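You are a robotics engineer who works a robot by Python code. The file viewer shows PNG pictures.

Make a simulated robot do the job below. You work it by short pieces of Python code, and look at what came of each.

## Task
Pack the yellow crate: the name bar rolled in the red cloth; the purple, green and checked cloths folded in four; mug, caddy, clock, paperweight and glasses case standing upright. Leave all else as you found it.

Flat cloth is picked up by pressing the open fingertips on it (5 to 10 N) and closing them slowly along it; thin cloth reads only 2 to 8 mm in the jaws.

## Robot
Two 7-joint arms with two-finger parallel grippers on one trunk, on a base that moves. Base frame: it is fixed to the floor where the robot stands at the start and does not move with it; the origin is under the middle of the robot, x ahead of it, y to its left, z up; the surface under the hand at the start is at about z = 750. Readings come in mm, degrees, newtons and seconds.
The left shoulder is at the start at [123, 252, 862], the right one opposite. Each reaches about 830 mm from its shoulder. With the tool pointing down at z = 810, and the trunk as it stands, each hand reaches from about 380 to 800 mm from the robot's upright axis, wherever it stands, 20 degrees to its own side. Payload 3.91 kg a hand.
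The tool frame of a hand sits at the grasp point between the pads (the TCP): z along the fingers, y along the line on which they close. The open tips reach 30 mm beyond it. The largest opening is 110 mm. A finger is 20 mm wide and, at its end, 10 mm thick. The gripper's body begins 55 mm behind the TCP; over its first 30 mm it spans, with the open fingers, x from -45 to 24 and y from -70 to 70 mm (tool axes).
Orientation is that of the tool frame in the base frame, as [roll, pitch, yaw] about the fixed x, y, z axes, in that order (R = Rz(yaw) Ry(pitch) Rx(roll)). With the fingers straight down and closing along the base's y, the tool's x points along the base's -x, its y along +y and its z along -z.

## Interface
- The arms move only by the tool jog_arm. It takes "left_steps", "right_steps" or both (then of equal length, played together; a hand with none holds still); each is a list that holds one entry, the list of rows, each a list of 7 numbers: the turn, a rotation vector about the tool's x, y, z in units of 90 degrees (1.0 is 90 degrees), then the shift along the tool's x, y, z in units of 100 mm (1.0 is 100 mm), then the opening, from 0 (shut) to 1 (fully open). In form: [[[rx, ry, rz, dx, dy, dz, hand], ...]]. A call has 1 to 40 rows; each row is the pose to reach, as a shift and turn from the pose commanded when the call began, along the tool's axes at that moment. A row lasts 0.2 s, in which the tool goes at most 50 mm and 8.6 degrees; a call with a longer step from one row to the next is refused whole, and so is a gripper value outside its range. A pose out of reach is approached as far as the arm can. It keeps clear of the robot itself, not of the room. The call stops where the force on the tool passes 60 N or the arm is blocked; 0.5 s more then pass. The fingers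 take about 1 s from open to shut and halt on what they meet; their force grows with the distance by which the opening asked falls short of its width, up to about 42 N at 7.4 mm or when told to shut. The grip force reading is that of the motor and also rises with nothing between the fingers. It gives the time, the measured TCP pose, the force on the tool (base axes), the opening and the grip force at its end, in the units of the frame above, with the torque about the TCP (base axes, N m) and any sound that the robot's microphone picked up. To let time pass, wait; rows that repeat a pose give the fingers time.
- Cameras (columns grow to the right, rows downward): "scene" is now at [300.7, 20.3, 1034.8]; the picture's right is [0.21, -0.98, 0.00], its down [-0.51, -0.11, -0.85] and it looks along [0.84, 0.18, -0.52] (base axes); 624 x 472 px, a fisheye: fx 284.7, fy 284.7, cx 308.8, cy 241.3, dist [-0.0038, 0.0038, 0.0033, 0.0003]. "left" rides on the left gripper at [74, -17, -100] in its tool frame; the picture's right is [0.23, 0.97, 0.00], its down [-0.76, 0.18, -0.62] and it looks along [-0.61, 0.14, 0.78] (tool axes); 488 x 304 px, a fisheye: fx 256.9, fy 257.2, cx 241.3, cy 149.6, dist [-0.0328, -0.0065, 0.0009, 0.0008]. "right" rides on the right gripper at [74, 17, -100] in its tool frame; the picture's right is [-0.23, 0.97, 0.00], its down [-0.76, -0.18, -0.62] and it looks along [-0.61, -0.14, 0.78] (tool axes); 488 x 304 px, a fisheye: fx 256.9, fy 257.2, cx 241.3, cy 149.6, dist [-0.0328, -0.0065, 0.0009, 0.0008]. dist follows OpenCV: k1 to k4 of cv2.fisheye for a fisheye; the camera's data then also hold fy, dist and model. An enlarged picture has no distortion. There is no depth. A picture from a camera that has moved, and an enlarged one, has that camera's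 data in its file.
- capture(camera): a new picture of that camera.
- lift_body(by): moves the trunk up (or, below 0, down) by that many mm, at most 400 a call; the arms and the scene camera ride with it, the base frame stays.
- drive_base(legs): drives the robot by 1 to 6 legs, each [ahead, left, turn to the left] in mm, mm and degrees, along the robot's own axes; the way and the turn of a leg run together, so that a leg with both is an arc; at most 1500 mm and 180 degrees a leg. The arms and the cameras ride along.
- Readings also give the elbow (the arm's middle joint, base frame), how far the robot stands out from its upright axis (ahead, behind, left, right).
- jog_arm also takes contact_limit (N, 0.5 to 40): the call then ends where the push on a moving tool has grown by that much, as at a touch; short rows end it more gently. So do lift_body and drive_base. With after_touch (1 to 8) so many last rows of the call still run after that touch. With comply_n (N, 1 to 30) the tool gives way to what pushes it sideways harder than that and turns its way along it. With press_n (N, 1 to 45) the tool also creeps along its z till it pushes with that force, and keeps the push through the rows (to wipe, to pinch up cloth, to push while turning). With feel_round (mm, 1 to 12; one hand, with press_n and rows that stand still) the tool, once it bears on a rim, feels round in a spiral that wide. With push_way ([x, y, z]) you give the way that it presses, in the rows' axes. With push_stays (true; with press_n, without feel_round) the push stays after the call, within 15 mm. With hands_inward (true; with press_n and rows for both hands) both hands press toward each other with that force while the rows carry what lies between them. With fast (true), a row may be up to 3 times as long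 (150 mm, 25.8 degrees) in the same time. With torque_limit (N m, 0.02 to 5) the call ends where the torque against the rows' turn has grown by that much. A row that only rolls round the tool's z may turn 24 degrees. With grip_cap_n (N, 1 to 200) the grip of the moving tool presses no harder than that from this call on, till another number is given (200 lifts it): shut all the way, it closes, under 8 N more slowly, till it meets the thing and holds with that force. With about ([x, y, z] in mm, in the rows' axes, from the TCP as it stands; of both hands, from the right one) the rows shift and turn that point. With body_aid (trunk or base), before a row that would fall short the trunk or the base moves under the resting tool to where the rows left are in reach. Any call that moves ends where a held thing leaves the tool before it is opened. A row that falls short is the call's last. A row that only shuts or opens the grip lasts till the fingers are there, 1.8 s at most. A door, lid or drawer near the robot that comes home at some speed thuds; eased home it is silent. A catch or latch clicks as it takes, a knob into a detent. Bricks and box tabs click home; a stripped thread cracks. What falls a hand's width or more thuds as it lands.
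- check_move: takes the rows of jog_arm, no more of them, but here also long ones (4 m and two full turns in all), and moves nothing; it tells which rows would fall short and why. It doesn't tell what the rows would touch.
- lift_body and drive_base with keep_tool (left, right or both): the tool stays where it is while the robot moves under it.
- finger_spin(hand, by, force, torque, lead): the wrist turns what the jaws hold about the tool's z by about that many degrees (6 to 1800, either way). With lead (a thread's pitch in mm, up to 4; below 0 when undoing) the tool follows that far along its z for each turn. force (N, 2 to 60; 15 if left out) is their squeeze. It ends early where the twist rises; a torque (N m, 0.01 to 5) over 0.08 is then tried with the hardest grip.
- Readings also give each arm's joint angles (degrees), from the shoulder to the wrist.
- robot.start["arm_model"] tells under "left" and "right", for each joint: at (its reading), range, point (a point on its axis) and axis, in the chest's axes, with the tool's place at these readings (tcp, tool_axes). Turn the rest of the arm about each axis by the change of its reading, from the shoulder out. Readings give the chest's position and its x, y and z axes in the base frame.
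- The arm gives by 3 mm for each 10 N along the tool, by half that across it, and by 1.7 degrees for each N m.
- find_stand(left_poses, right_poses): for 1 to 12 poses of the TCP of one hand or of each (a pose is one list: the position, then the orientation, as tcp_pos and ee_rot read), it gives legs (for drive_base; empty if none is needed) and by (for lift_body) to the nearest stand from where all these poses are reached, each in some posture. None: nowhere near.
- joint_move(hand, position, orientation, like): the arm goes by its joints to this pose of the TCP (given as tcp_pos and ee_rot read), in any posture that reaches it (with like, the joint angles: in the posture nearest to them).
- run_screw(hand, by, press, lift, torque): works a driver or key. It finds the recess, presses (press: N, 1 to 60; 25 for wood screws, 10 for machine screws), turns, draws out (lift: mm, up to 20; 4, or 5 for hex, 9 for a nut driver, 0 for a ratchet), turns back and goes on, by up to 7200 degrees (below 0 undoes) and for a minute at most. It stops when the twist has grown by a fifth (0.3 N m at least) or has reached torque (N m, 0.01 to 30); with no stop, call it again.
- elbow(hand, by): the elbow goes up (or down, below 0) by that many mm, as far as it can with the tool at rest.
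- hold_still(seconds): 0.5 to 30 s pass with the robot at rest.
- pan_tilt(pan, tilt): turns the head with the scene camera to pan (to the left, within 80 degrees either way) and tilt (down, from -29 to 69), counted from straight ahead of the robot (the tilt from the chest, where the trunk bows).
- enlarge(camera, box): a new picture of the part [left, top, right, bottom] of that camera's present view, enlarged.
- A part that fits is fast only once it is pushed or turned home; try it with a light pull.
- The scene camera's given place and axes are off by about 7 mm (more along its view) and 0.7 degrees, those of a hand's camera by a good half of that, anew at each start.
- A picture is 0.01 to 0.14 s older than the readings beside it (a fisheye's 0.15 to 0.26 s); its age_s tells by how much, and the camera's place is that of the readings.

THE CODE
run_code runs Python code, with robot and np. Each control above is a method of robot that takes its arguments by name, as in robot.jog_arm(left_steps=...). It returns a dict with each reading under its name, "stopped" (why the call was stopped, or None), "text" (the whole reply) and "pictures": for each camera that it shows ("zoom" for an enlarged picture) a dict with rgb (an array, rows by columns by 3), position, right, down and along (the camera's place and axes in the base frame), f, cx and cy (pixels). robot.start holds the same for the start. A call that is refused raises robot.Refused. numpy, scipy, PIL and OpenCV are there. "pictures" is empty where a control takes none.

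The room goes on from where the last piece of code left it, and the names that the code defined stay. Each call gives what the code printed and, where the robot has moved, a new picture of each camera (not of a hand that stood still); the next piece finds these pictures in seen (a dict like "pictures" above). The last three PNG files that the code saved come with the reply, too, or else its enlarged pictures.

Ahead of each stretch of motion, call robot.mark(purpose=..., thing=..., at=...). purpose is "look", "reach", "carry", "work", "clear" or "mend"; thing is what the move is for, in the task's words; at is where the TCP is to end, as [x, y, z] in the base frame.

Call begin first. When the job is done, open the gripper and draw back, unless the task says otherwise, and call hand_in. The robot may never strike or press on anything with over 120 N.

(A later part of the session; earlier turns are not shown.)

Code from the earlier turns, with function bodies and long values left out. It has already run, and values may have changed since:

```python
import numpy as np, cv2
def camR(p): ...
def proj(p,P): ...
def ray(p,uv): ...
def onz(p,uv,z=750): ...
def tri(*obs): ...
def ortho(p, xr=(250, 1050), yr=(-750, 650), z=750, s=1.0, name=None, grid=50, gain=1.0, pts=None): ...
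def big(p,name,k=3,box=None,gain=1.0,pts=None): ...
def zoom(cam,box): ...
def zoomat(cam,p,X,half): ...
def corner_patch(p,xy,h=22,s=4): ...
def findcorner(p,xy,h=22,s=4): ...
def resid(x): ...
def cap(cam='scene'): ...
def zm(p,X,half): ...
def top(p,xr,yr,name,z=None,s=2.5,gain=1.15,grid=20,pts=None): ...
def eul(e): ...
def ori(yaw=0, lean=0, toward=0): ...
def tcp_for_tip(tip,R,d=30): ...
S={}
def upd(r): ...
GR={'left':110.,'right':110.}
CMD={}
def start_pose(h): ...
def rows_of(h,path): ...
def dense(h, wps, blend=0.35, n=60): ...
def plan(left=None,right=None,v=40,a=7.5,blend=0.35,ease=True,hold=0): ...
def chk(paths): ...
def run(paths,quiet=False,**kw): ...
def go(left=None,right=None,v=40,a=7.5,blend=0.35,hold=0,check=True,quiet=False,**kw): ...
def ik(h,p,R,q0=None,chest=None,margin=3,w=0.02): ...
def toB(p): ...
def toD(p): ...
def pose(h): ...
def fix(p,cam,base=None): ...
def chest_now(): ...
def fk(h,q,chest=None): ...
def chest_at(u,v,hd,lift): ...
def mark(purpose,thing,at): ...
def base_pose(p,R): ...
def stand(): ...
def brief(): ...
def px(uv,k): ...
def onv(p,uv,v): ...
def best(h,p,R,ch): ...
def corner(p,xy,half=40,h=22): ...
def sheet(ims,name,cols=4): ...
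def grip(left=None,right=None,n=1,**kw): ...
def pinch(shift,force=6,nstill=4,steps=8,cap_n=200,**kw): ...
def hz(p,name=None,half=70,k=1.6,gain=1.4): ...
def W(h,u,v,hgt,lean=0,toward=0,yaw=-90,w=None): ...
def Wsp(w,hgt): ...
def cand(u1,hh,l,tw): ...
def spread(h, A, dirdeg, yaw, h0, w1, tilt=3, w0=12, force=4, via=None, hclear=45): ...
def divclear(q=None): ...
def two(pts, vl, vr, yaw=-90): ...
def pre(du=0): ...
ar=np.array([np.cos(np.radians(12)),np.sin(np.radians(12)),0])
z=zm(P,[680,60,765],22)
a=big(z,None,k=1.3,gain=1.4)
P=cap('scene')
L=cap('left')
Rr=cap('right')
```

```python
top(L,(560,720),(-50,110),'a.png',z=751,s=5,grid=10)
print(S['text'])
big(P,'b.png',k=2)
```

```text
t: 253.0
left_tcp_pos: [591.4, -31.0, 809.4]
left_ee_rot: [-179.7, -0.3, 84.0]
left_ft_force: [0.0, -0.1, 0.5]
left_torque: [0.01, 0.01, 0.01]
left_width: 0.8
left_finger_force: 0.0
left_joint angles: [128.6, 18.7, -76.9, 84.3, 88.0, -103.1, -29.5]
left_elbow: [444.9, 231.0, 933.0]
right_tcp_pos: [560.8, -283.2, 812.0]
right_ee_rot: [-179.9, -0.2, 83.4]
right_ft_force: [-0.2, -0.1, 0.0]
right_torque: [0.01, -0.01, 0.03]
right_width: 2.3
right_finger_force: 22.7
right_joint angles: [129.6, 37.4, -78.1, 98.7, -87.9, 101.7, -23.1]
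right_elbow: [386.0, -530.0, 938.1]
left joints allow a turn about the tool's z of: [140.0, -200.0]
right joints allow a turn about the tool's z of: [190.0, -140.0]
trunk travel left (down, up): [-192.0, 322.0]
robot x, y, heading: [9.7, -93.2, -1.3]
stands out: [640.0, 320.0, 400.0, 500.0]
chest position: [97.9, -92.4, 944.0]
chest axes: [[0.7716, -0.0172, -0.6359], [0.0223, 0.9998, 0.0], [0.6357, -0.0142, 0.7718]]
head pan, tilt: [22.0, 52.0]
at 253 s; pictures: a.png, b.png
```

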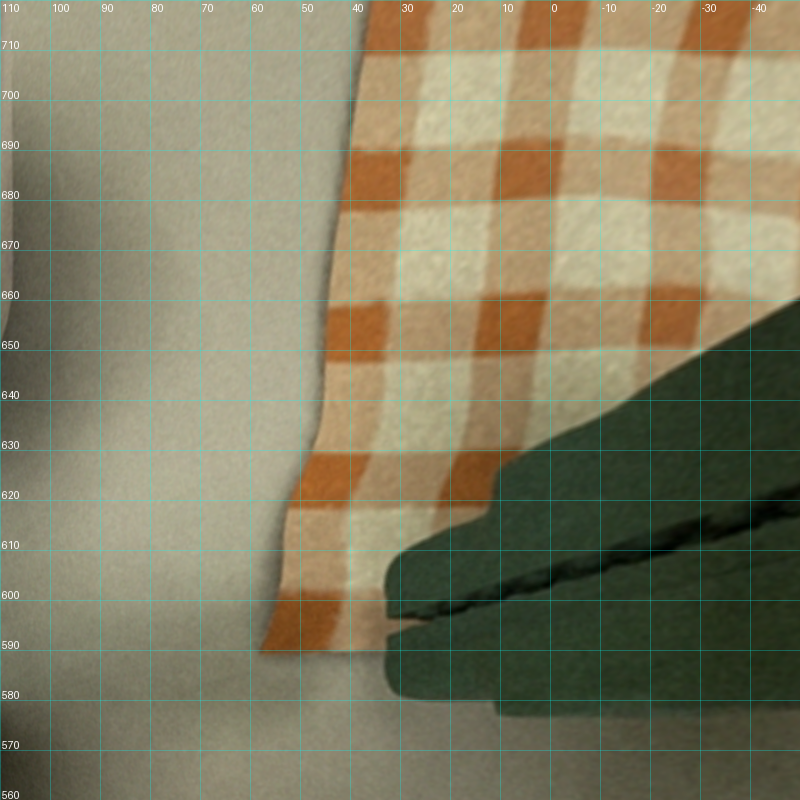

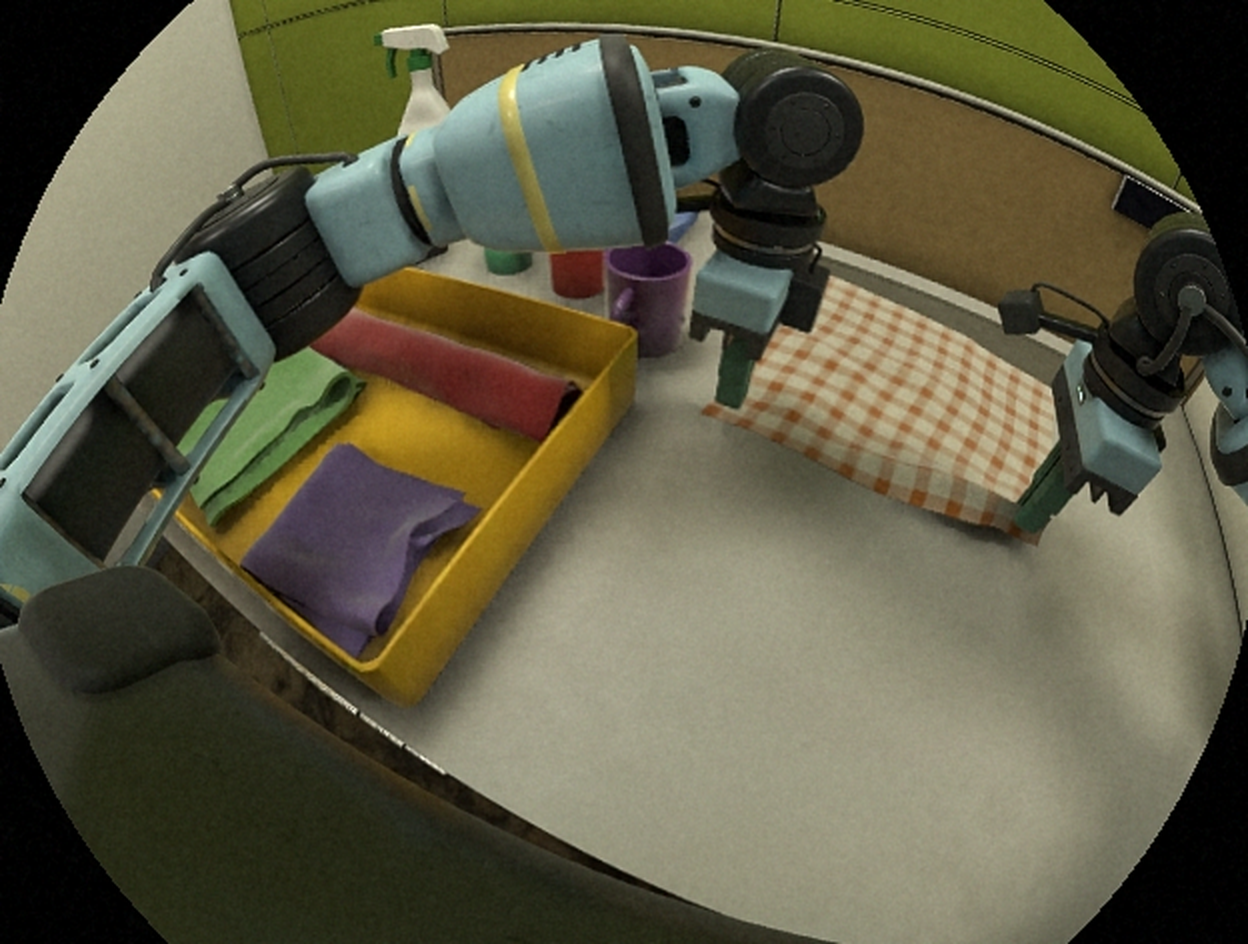

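```python
def pinch2(shift,force=6,nstill=4,wlast=8,step=4):
    P={}
    n=max(int(round((GR[h]-wlast)/step)) for h in shift)
    for h,d in shift.items():
        p,R=start_pose(h); w=GR[h]; d=np.array(d,float)
        ws=np.linspace(w,wlast,n+1)[1:]
        P[h]=[(p,R,w)]*nstill+[(p+d*(i+1)/n,R,x) for i,x in enumerate(ws)]+[(p+d,R,0)]*2
    return run(P,press_n=force,grip_cap_n=200)
mark('mend','checked cloth',W('left',617,33,0,yaw=-94)[0])
go(left=[W('left',612,34,30,yaw=-93,w=32),W('left',617,33,17,yaw=-94,w=32),W('left',617,33,6,yaw=-94,w=32)],v=14)
L=cap('left'); a=hz(L)
pinch2({'left':[8,-0.5,0]})
P=cap('scene'); L=cap('left')
sheet([a,hz(L)],'a.png')
z=zm(P,[620,35,765],25); big(z,'c.png',k=1.3,gain=1.4)
```

```text
left tcp [617.3  33.6 785.6] tip [617.2  33.9 755.6] rpy [-179.9   -0.5   86.2] F [0.0, -0.1, 0.4] w 32.0 gf 0.0 q [127, 16, -78, 77, 85, -101, -38]
right tcp [ 589.2 -217.8  812.1] tip [ 589.2 -217.7  782.1] rpy [-179.9   -0.2   89.9] F [0.0, -0.2, 0.0] w 2.3 gf 22.2 q [130, 37, -78, 99, -88, 102, -23]
t 254.3 stand [ 20.2 -91.5   5.2] chest z 944.0 stopped None ["left joints allow a turn about the tool's z of: [130.0, -210.0]"]
left tcp [625.  33. 783.] tip [624.9  33.1 753. ] rpy [-179.9   -0.2   86.1] F [-1.0, 0.3, 6.4] w 2.3 gf 39.9 q [127, 15, -78, 75, 84, -100, -40]
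right tcp [ 588.9 -217.8  812.3] tip [ 588.9 -217.7  782.3] rpy [-180.    -0.2   89.9] F [-0.2, -0.1, 0.0] w 2.3 gf 22.8 q [130, 37, -78, 99, -88, 102, -23]
t 257.1 stand [ 20.2 -91.5   5.2] chest z 944.0 stopped None ["left joints allow a turn about the tool's z of: [130.0, -210.0]"]
at 257 s; pictures: scene, left, a.png, c.png
```

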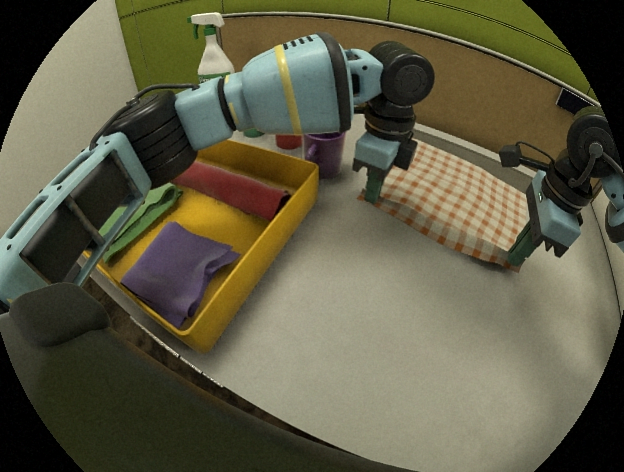

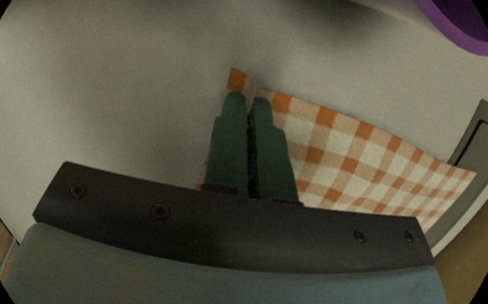

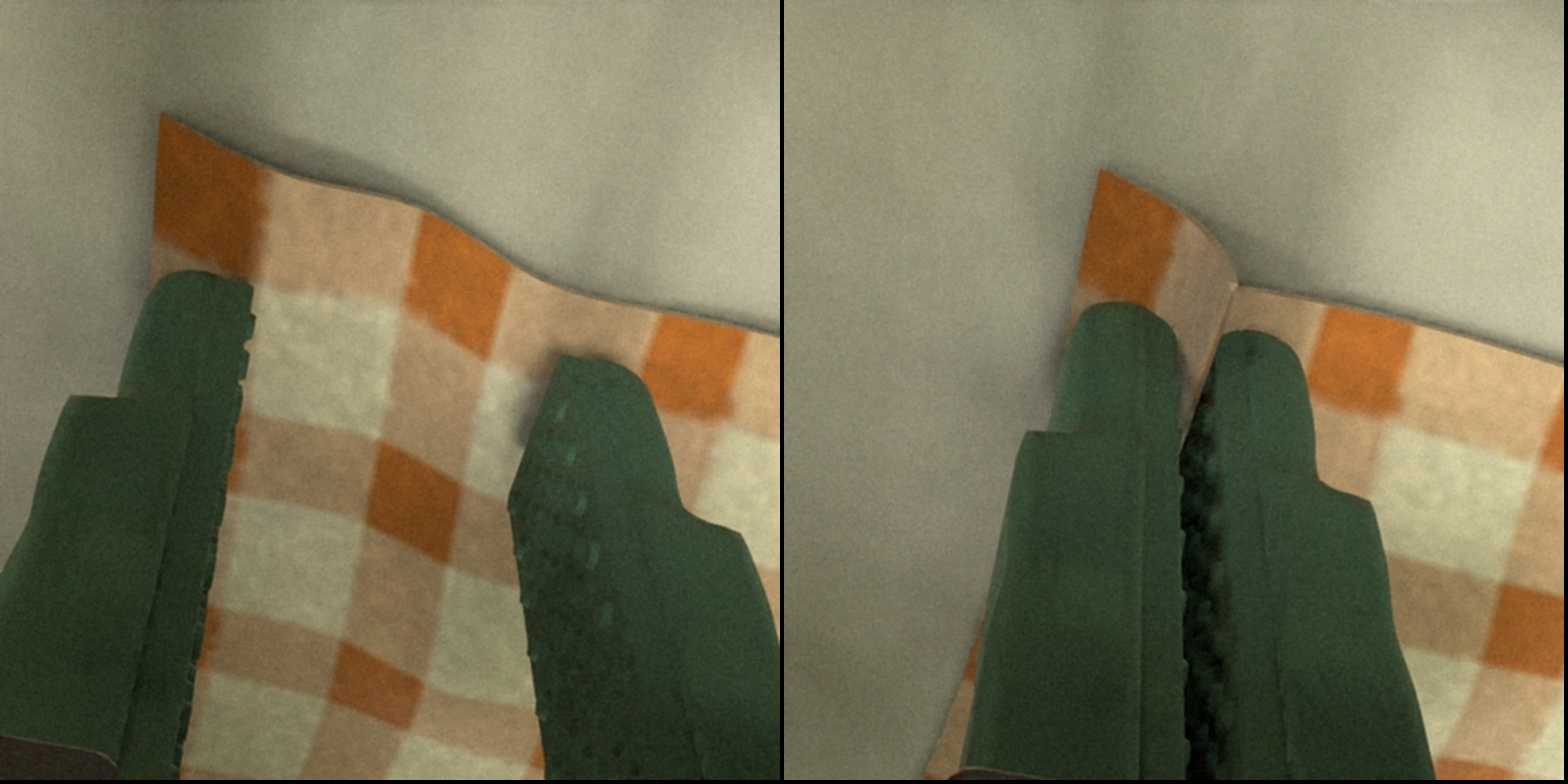

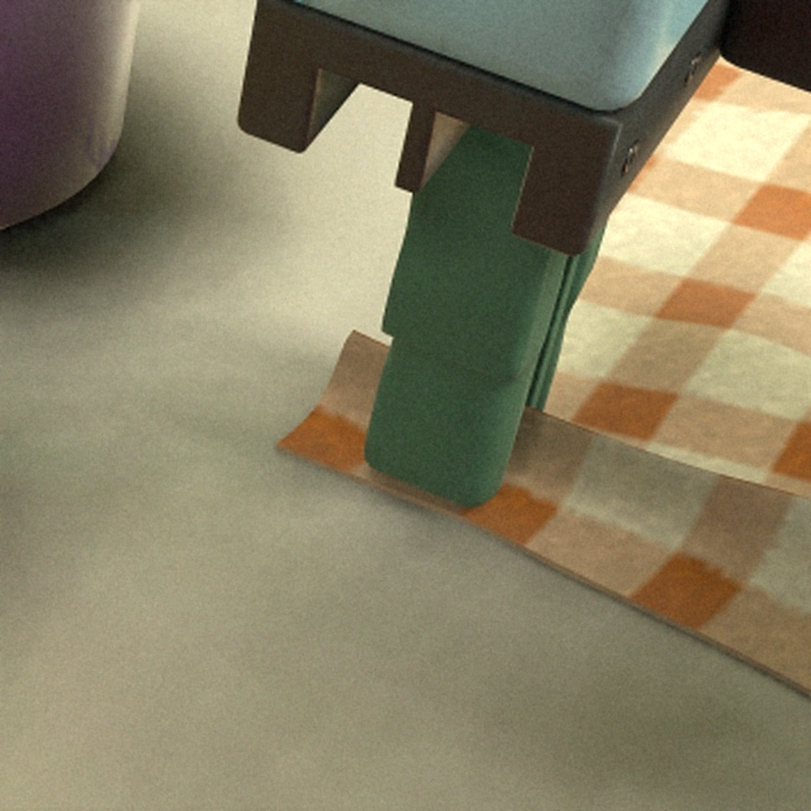

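```python
mark('carry','checked cloth',W('left',420,35,118)[0])
go(left=[W('left',615,33,16,yaw=-93),W('left',590,35,29)],v=20,quiet=True)
r=upd(robot.lift_body(by=150)); CMD.clear(); brief(); print(divclear())
```

```text
left tcp [590.3  34.7 956.9] tip [590.2  34.8 926.9] rpy [-179.8   -0.2   90.2] F [-0.3, 0.2, 0.5] w 2.3 gf 40.3 q [110, 11, -58, 76, 70, -115, -38]
right tcp [ 589.6 -217.8  962. ] tip [ 589.6 -217.7  932. ] rpy [-179.9   -0.1   89.9] F [-0.2, 0.0, 0.1] w 2.3 gf 22.9 q [116, 33, -70, 91, -94, 107, -28]
t 260.8 stand [ 20.3 -91.5   5.2] chest z 1089.1 stopped None []
(array([ 424., -463., 1061.]), array([ 590., -218., 1151.]), [142, 156, 175, 197, 221, 246, 271, 296, 321, 347, 372])
at 261 s; pictures: scene, right, left
```

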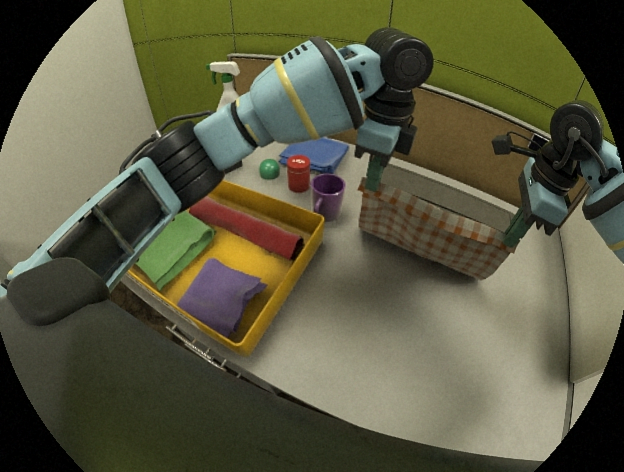

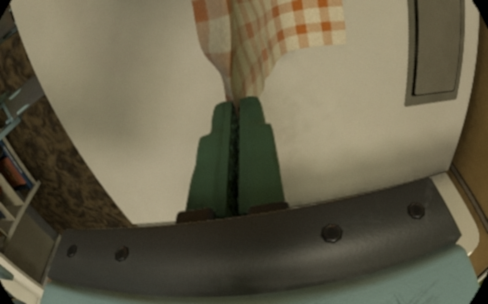

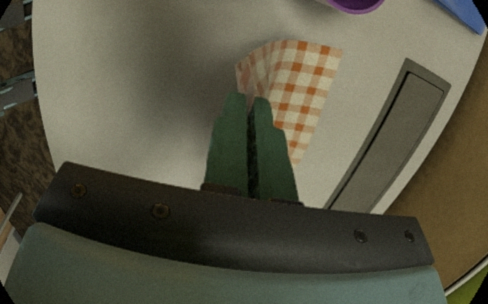

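```python
pp=two([(500,0,150,0,0),(418,0,112,0,0)],35,-217.5)
go(**pp,v=26)
P=cap('scene'); L=cap('left'); Rr=cap('right')
top(L,(380,680),(-280,110),'a.png',z=752,s=2.6,grid=20)
top(Rr,(380,680),(-280,110),'b.png',z=756.5,s=2.6,grid=20)
print(divclear(), toD(S['left_elbow']))
```

```text
left tcp [417.9  35.  893.4] tip [417.9  35.  863.4] rpy [-180.     0.1   90. ] F [0.0, -0.2, 0.4] w 2.3 gf 40.3 q [113, 30, -80, 120, 86, -99, -6]
right tcp [ 416.3 -217.9  898.2] tip [ 416.3 -217.9  868.2] rpy [180.    0.1  89.9] F [0.1, 0.0, 0.0] w 2.3 gf 23.3 q [113, 45, -78, 131, -91, 98, 1]
t 263.6 stand [ 20.2 -91.5   5.2] chest z 1087.7 stopped None ["left joints allow a turn about the tool's z of: [160.0, -180.0]", "right joints allow a turn about the tool's z of: [170.0, -170.0]"]
(array([ 391., -522., 1044.]), array([ 416., -218., 1088.]), [130, 138, 151, 169, 191, 215, 240, 267, 294, 322, 350]) [ 358.5  334.7 1037. ]
at 264 s; pictures: scene, right, left, a.png, b.png
```

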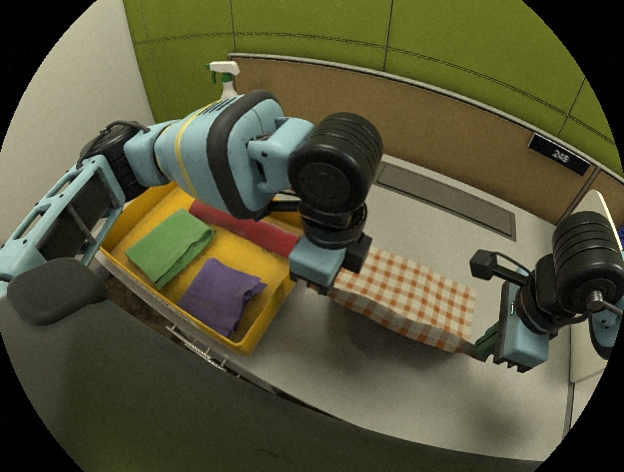

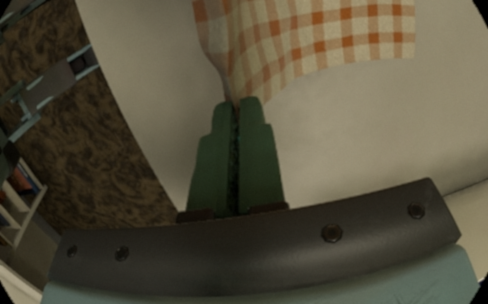

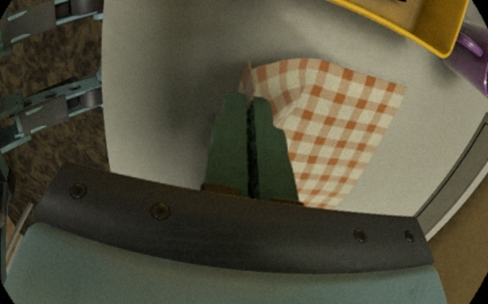

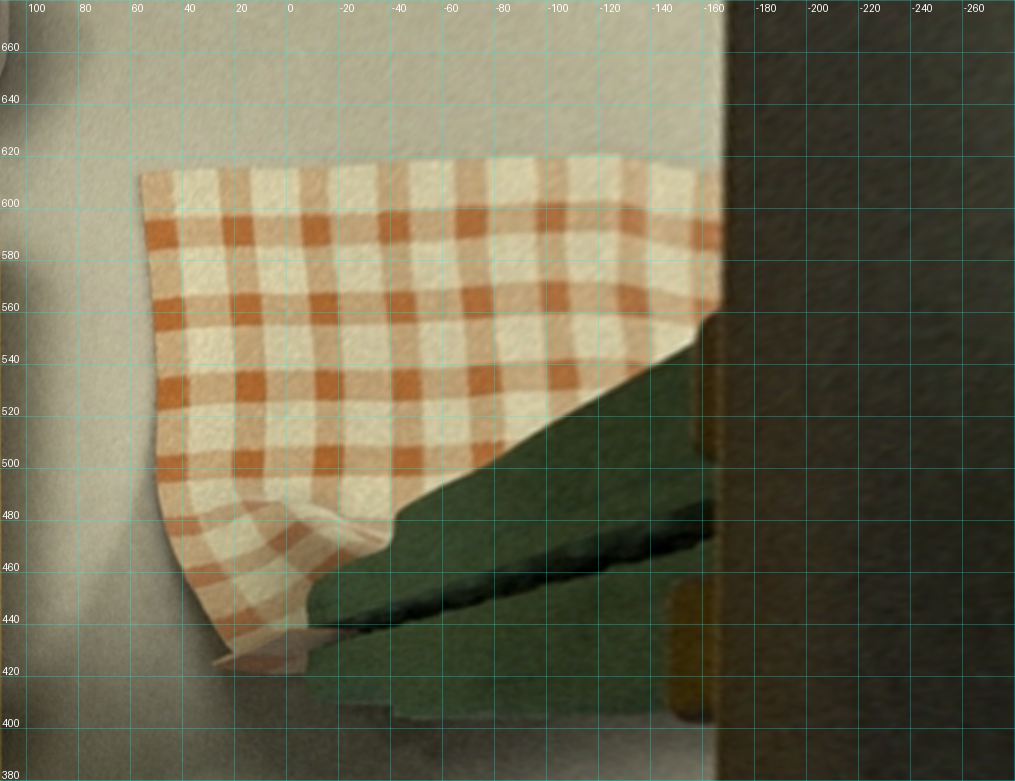

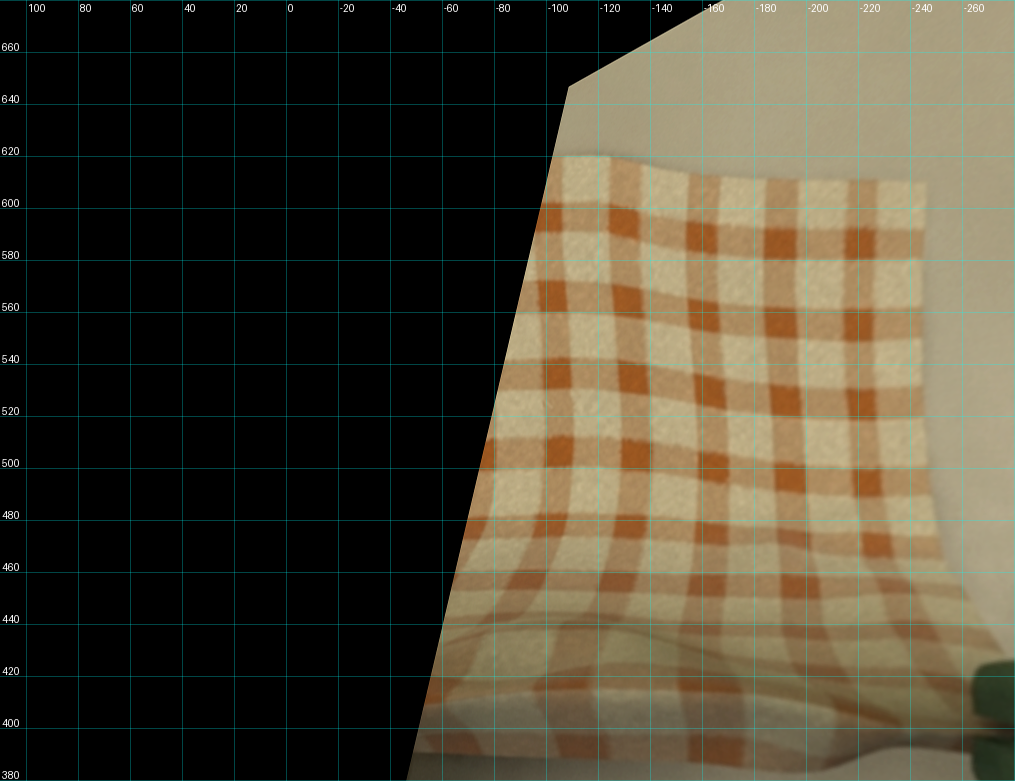

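```python
mark('work','checked cloth',W('left',568,33,10)[0])
pp=two([(455,-1,100,0,0),(508,-2,78,0,0),(548,-2,42,0,0),(568,-2,11,0,0)],35,-217.5)
go(**pp,v=20)
P=cap('scene'); L=cap('left'); Rr=cap('right')
top(L,(420,660),(-150,110),'a.png',z=754,s=3,grid=20)
top(Rr,(420,660),(-290,-100),'b.png',z=758.5,s=3,grid=20)
z=zm(P,[540,-100,770],100); big(z,'c.png',k=2,gain=1.2)
```

```text
left tcp [568.5  33.5 792.8] tip [568.5  33.4 762.8] rpy [179.9   0.1  90. ] F [-0.1, 0.0, 1.1] w 2.3 gf 40.1 q [107, 19, -85, 82, 76, -88, -33]
right tcp [ 566.6 -219.7  796.6] tip [ 566.6 -219.6  766.6] rpy [-179.9   -0.1   89.9] F [-0.3, -0.2, 0.5] w 2.3 gf 23.0 q [106, 37, -84, 96, -103, 88, -26]
t 266.2 stand [ 20.2 -91.5   5.2] chest z 1088.7 stopped None ["left joints allow a turn about the tool's z of: [140.0, -210.0]", "right joints allow a turn about the tool's z of: [200.0, -140.0]"]
at 266 s; pictures: scene, right, left, a.png, b.png, c.png
```

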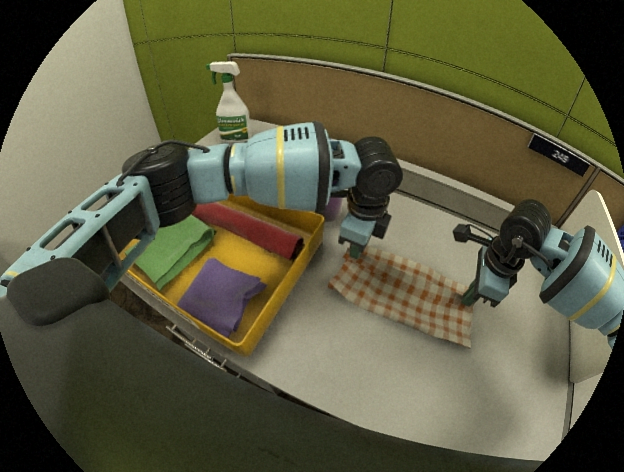

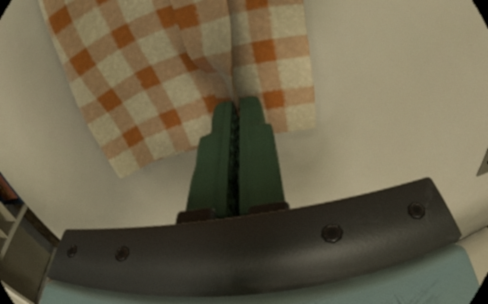

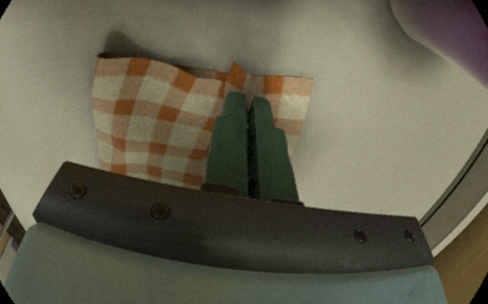

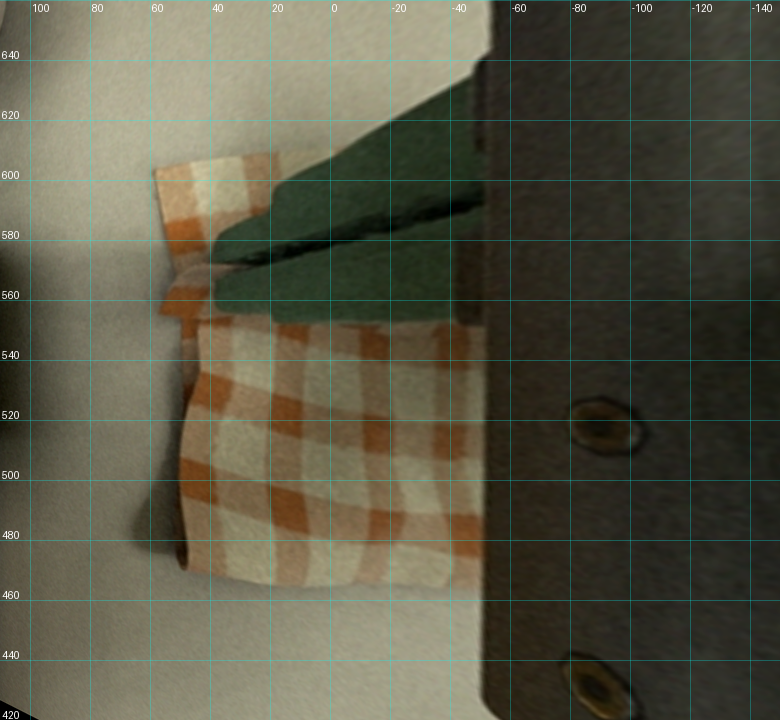

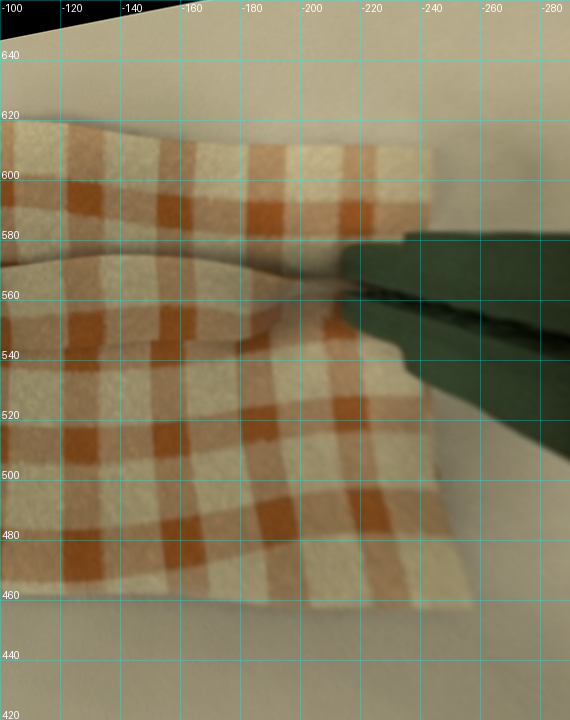

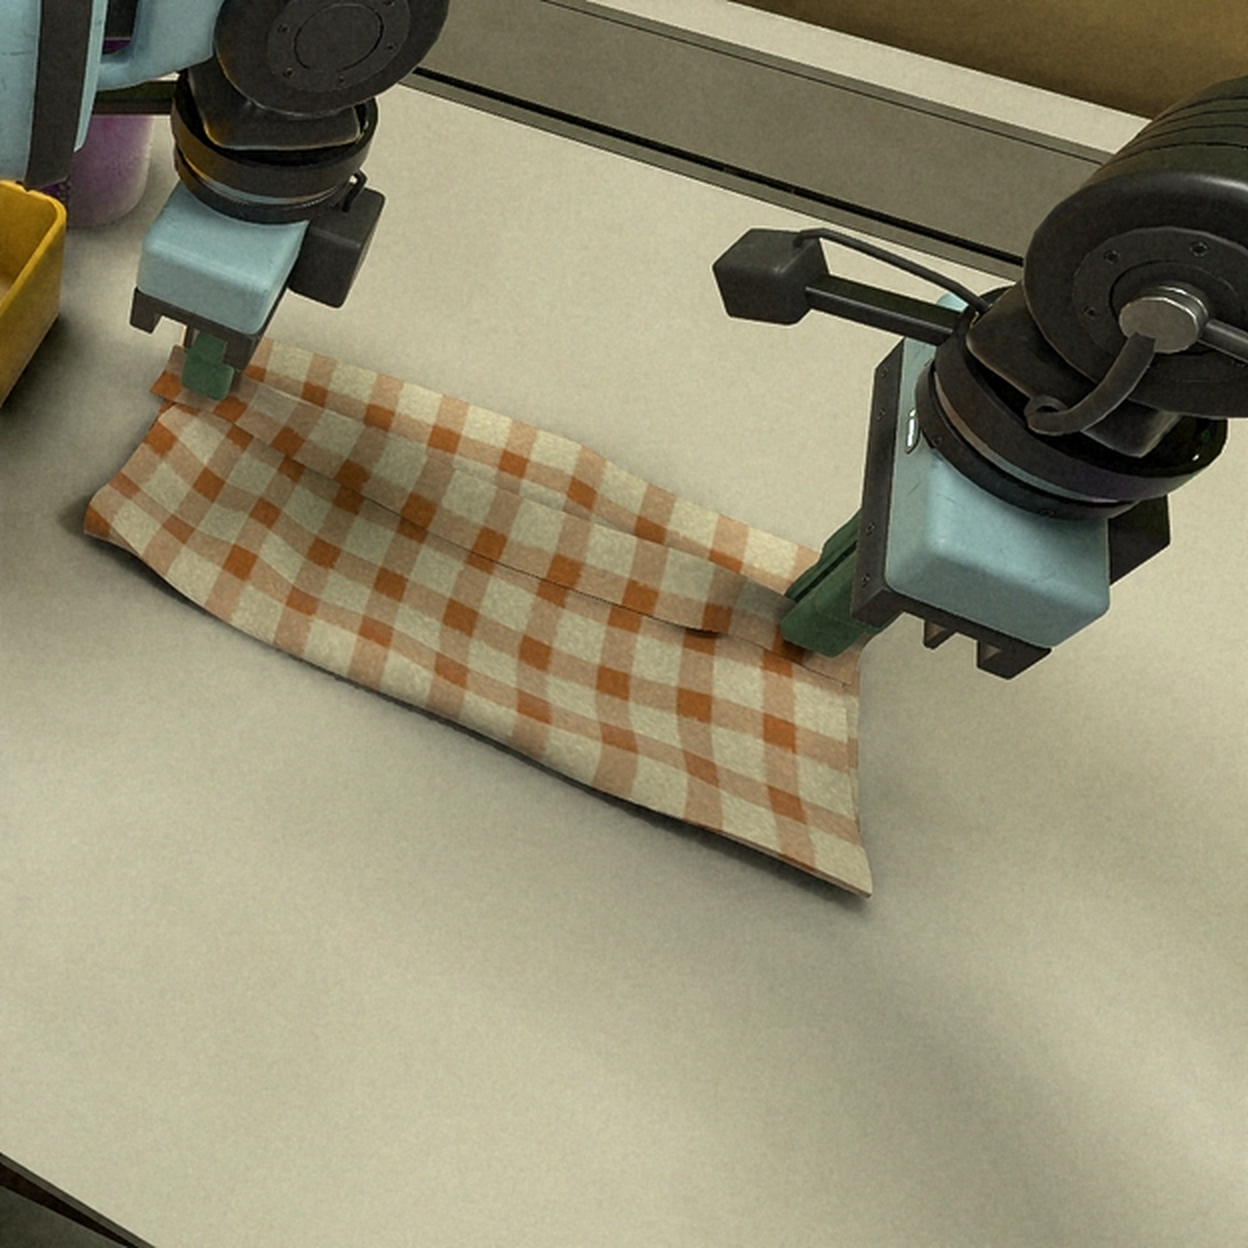

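```python
mark('clear','checked cloth',W('left',560,25,60)[0])
go(left=[W('left',572,33,11,w=10),W('left',576,33,16,w=20),W('left',572,31,38,w=20),W('left',556,25,62,w=14)],
   right=[W('right',571,-219.5,11,w=10),W('right',575,-219.5,16,w=20),W('right',571,-217,38,w=20),W('right',555,-210,62,w=14)],v=12)
P=cap('scene'); L=cap('left'); Rr=cap('right')
top(P,(420,660),(-290,110),'a.png',s=3,grid=20)
z=zm(P,[540,-100,770],100); big(z,'c.png',k=2,gain=1.2)
```

```text
left tcp [556.1  24.8 843.7] tip [556.2  24.7 813.7] rpy [179.8   0.2  90. ] F [-0.3, 0.0, 0.2] w 14.4 gf 0.1 q [111, 20, -83, 87, 80, -92, -29]
right tcp [ 554.8 -210.   848.3] tip [ 554.8 -210.   818.3] rpy [-180.    -0.1   90. ] F [-0.2, -0.3, -0.2] w 14.4 gf 0.0 q [110, 37, -81, 100, -99, 93, -22]
t 268.1 stand [ 20.2 -91.5   5.2] chest z 1088.4 stopped None ["left joints allow a turn about the tool's z of: [140.0, -210.0]", "right joints allow a turn about the tool's z of: [200.0, -150.0]"]
at 268 s; pictures: scene, right, left, a.png, c.png
```

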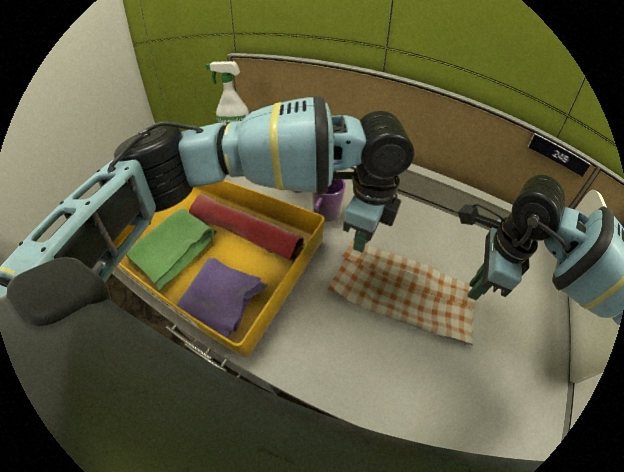

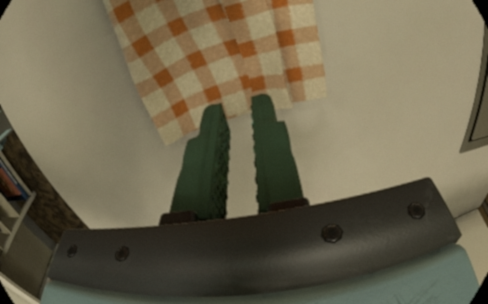

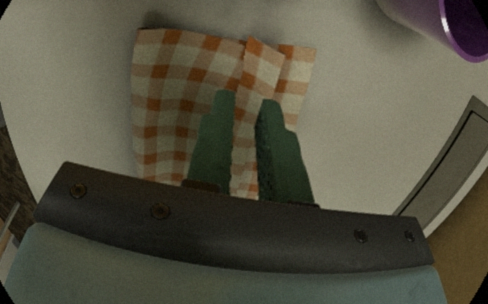

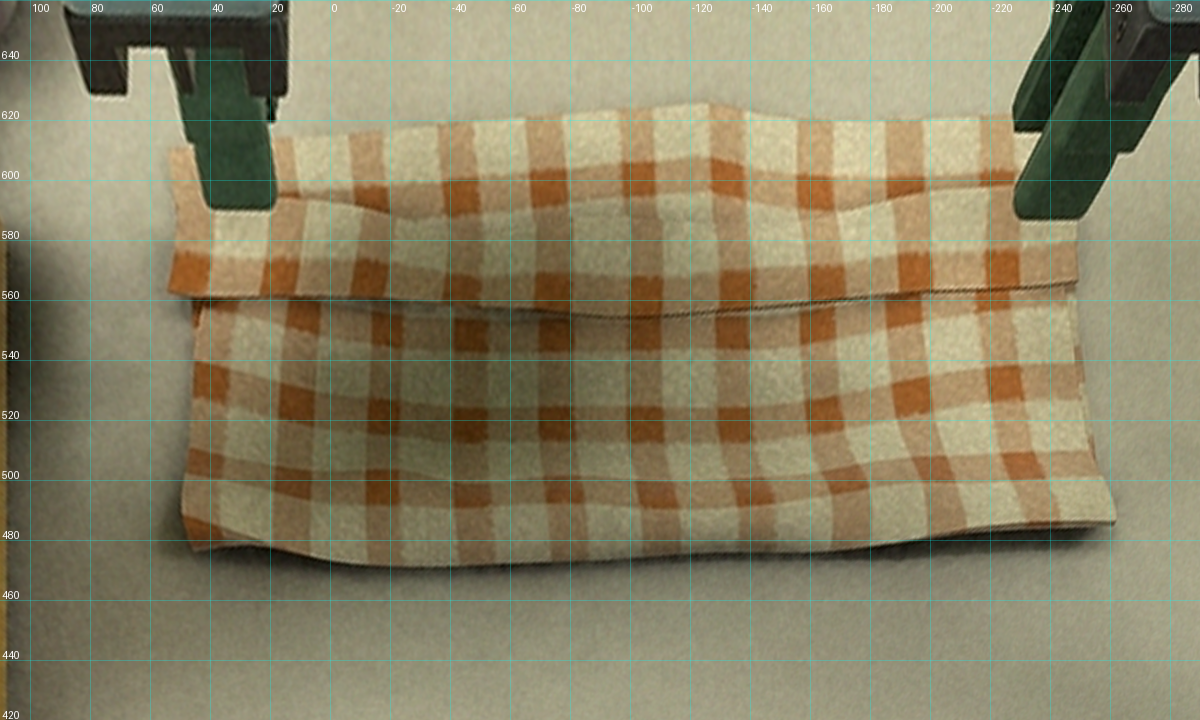

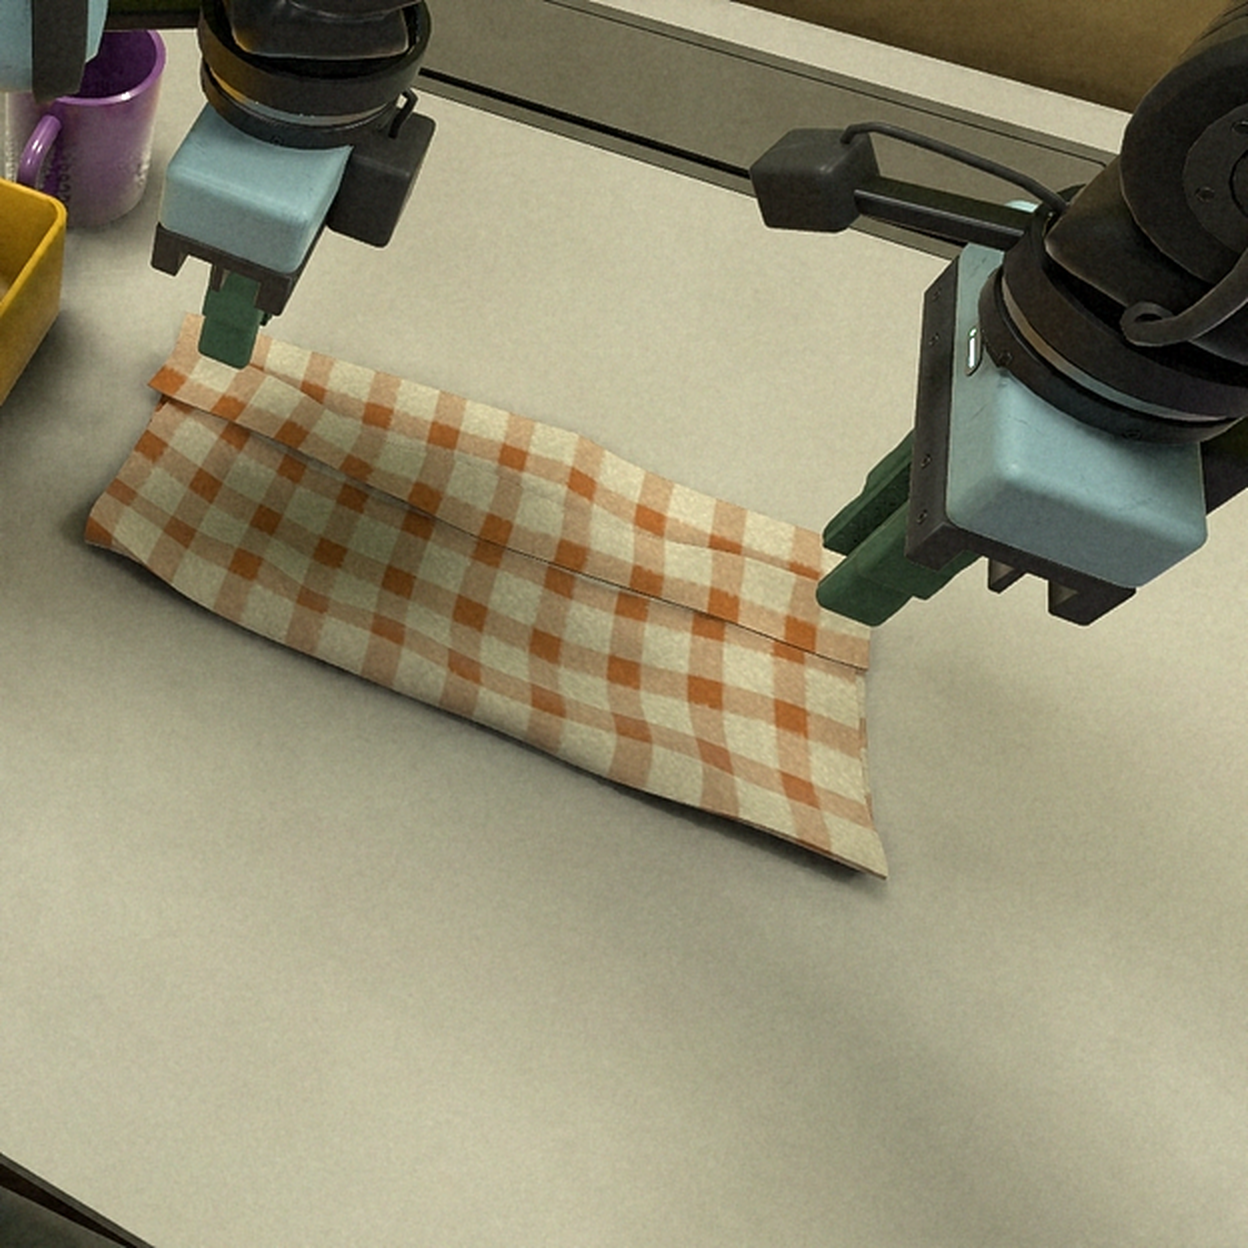

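```python
top(L,(450,640),(-110,80),'a.png',z=754,s=4,grid=10)
top(Rr,(450,640),(-270,-110),'b.png',z=758.5,s=4,grid=10)
```

```text
at 268 s; pictures: a.png, b.png
```

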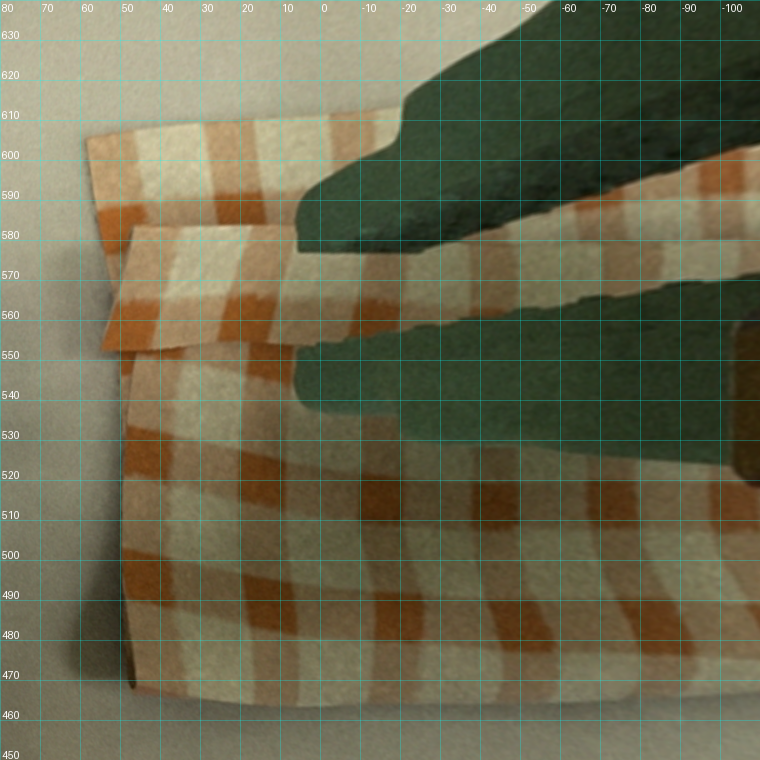

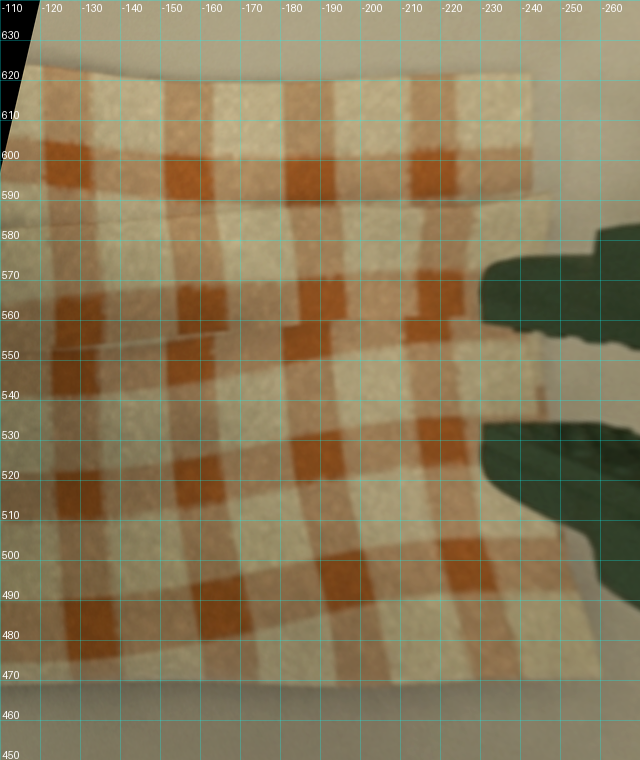

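```python
def spread2(A,dirdeg,yaw,h0,w1,tilt=3,w0=12,force=4,hclear=28,via=None):
    d=np.array([np.cos(np.radians(dirdeg)),np.sin(np.radians(dirdeg)),0]); wp={}
    for h,a in A.items():
        c=np.array([a[0],a[1],0.])+d*w0/2
        wp[h]=(via[h] if via else [])+[W(h,c[0],c[1],hg,tilt,dirdeg+180,yaw=yaw,w=w0) for hg in(h0+hclear,h0+3)]
    go(**wp,v=24,quiet=True)
    P={}
    for h in A:
        p,R=start_pose(h); ay=R.apply([0,1,0]); ay=ay*np.sign(ay@d)
        rows=[(p+ay*(w-w0)/2,R,w) for w in np.linspace(w0,w1,int((w1-w0)/7)+1)]
        P[h]=[rows[0]]*3+rows+[rows[-1]]
    return run(P,press_n=force)
mark('work','checked cloth',W('left',586,-3,3)[0])
spread2({'left':(548,-3),'right':(554,-185)},0,-90,3,78)
P=cap('scene'); L=cap('left'); Rr=cap('right')
top(P,(420,660),(-290,110),'a.png',s=3,grid=20)
z=zm(P,[540,-100,770],100); big(z,'c.png',k=2,gain=1.2)
```

```text
left tcp [585.1  -3.2 785.4] tip [586.6  -3.3 755.4] rpy [177.1   0.2  90.1] F [-0.9, 0.2, 4.5] w 77.6 gf 0.8 q [106, 12, -86, 75, 73, -86, -32]
right tcp [ 590.4 -184.8  788.7] tip [ 591.8 -184.6  758.7] rpy [177.4  -0.2  90. ] F [-0.9, 0.1, 4.3] w 78.0 gf 0.5 q [105, 30, -84, 89, -106, 86, -26]
t 272.4 stand [ 20.2 -91.5   5.2] chest z 1088.4 stopped None ["left joints allow a turn about the tool's z of: [140.0, -240.0]", "right joints allow a turn about the tool's z of: [220.0, -140.0]"]
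at 272 s; pictures: scene, right, left, a.png, c.png
```

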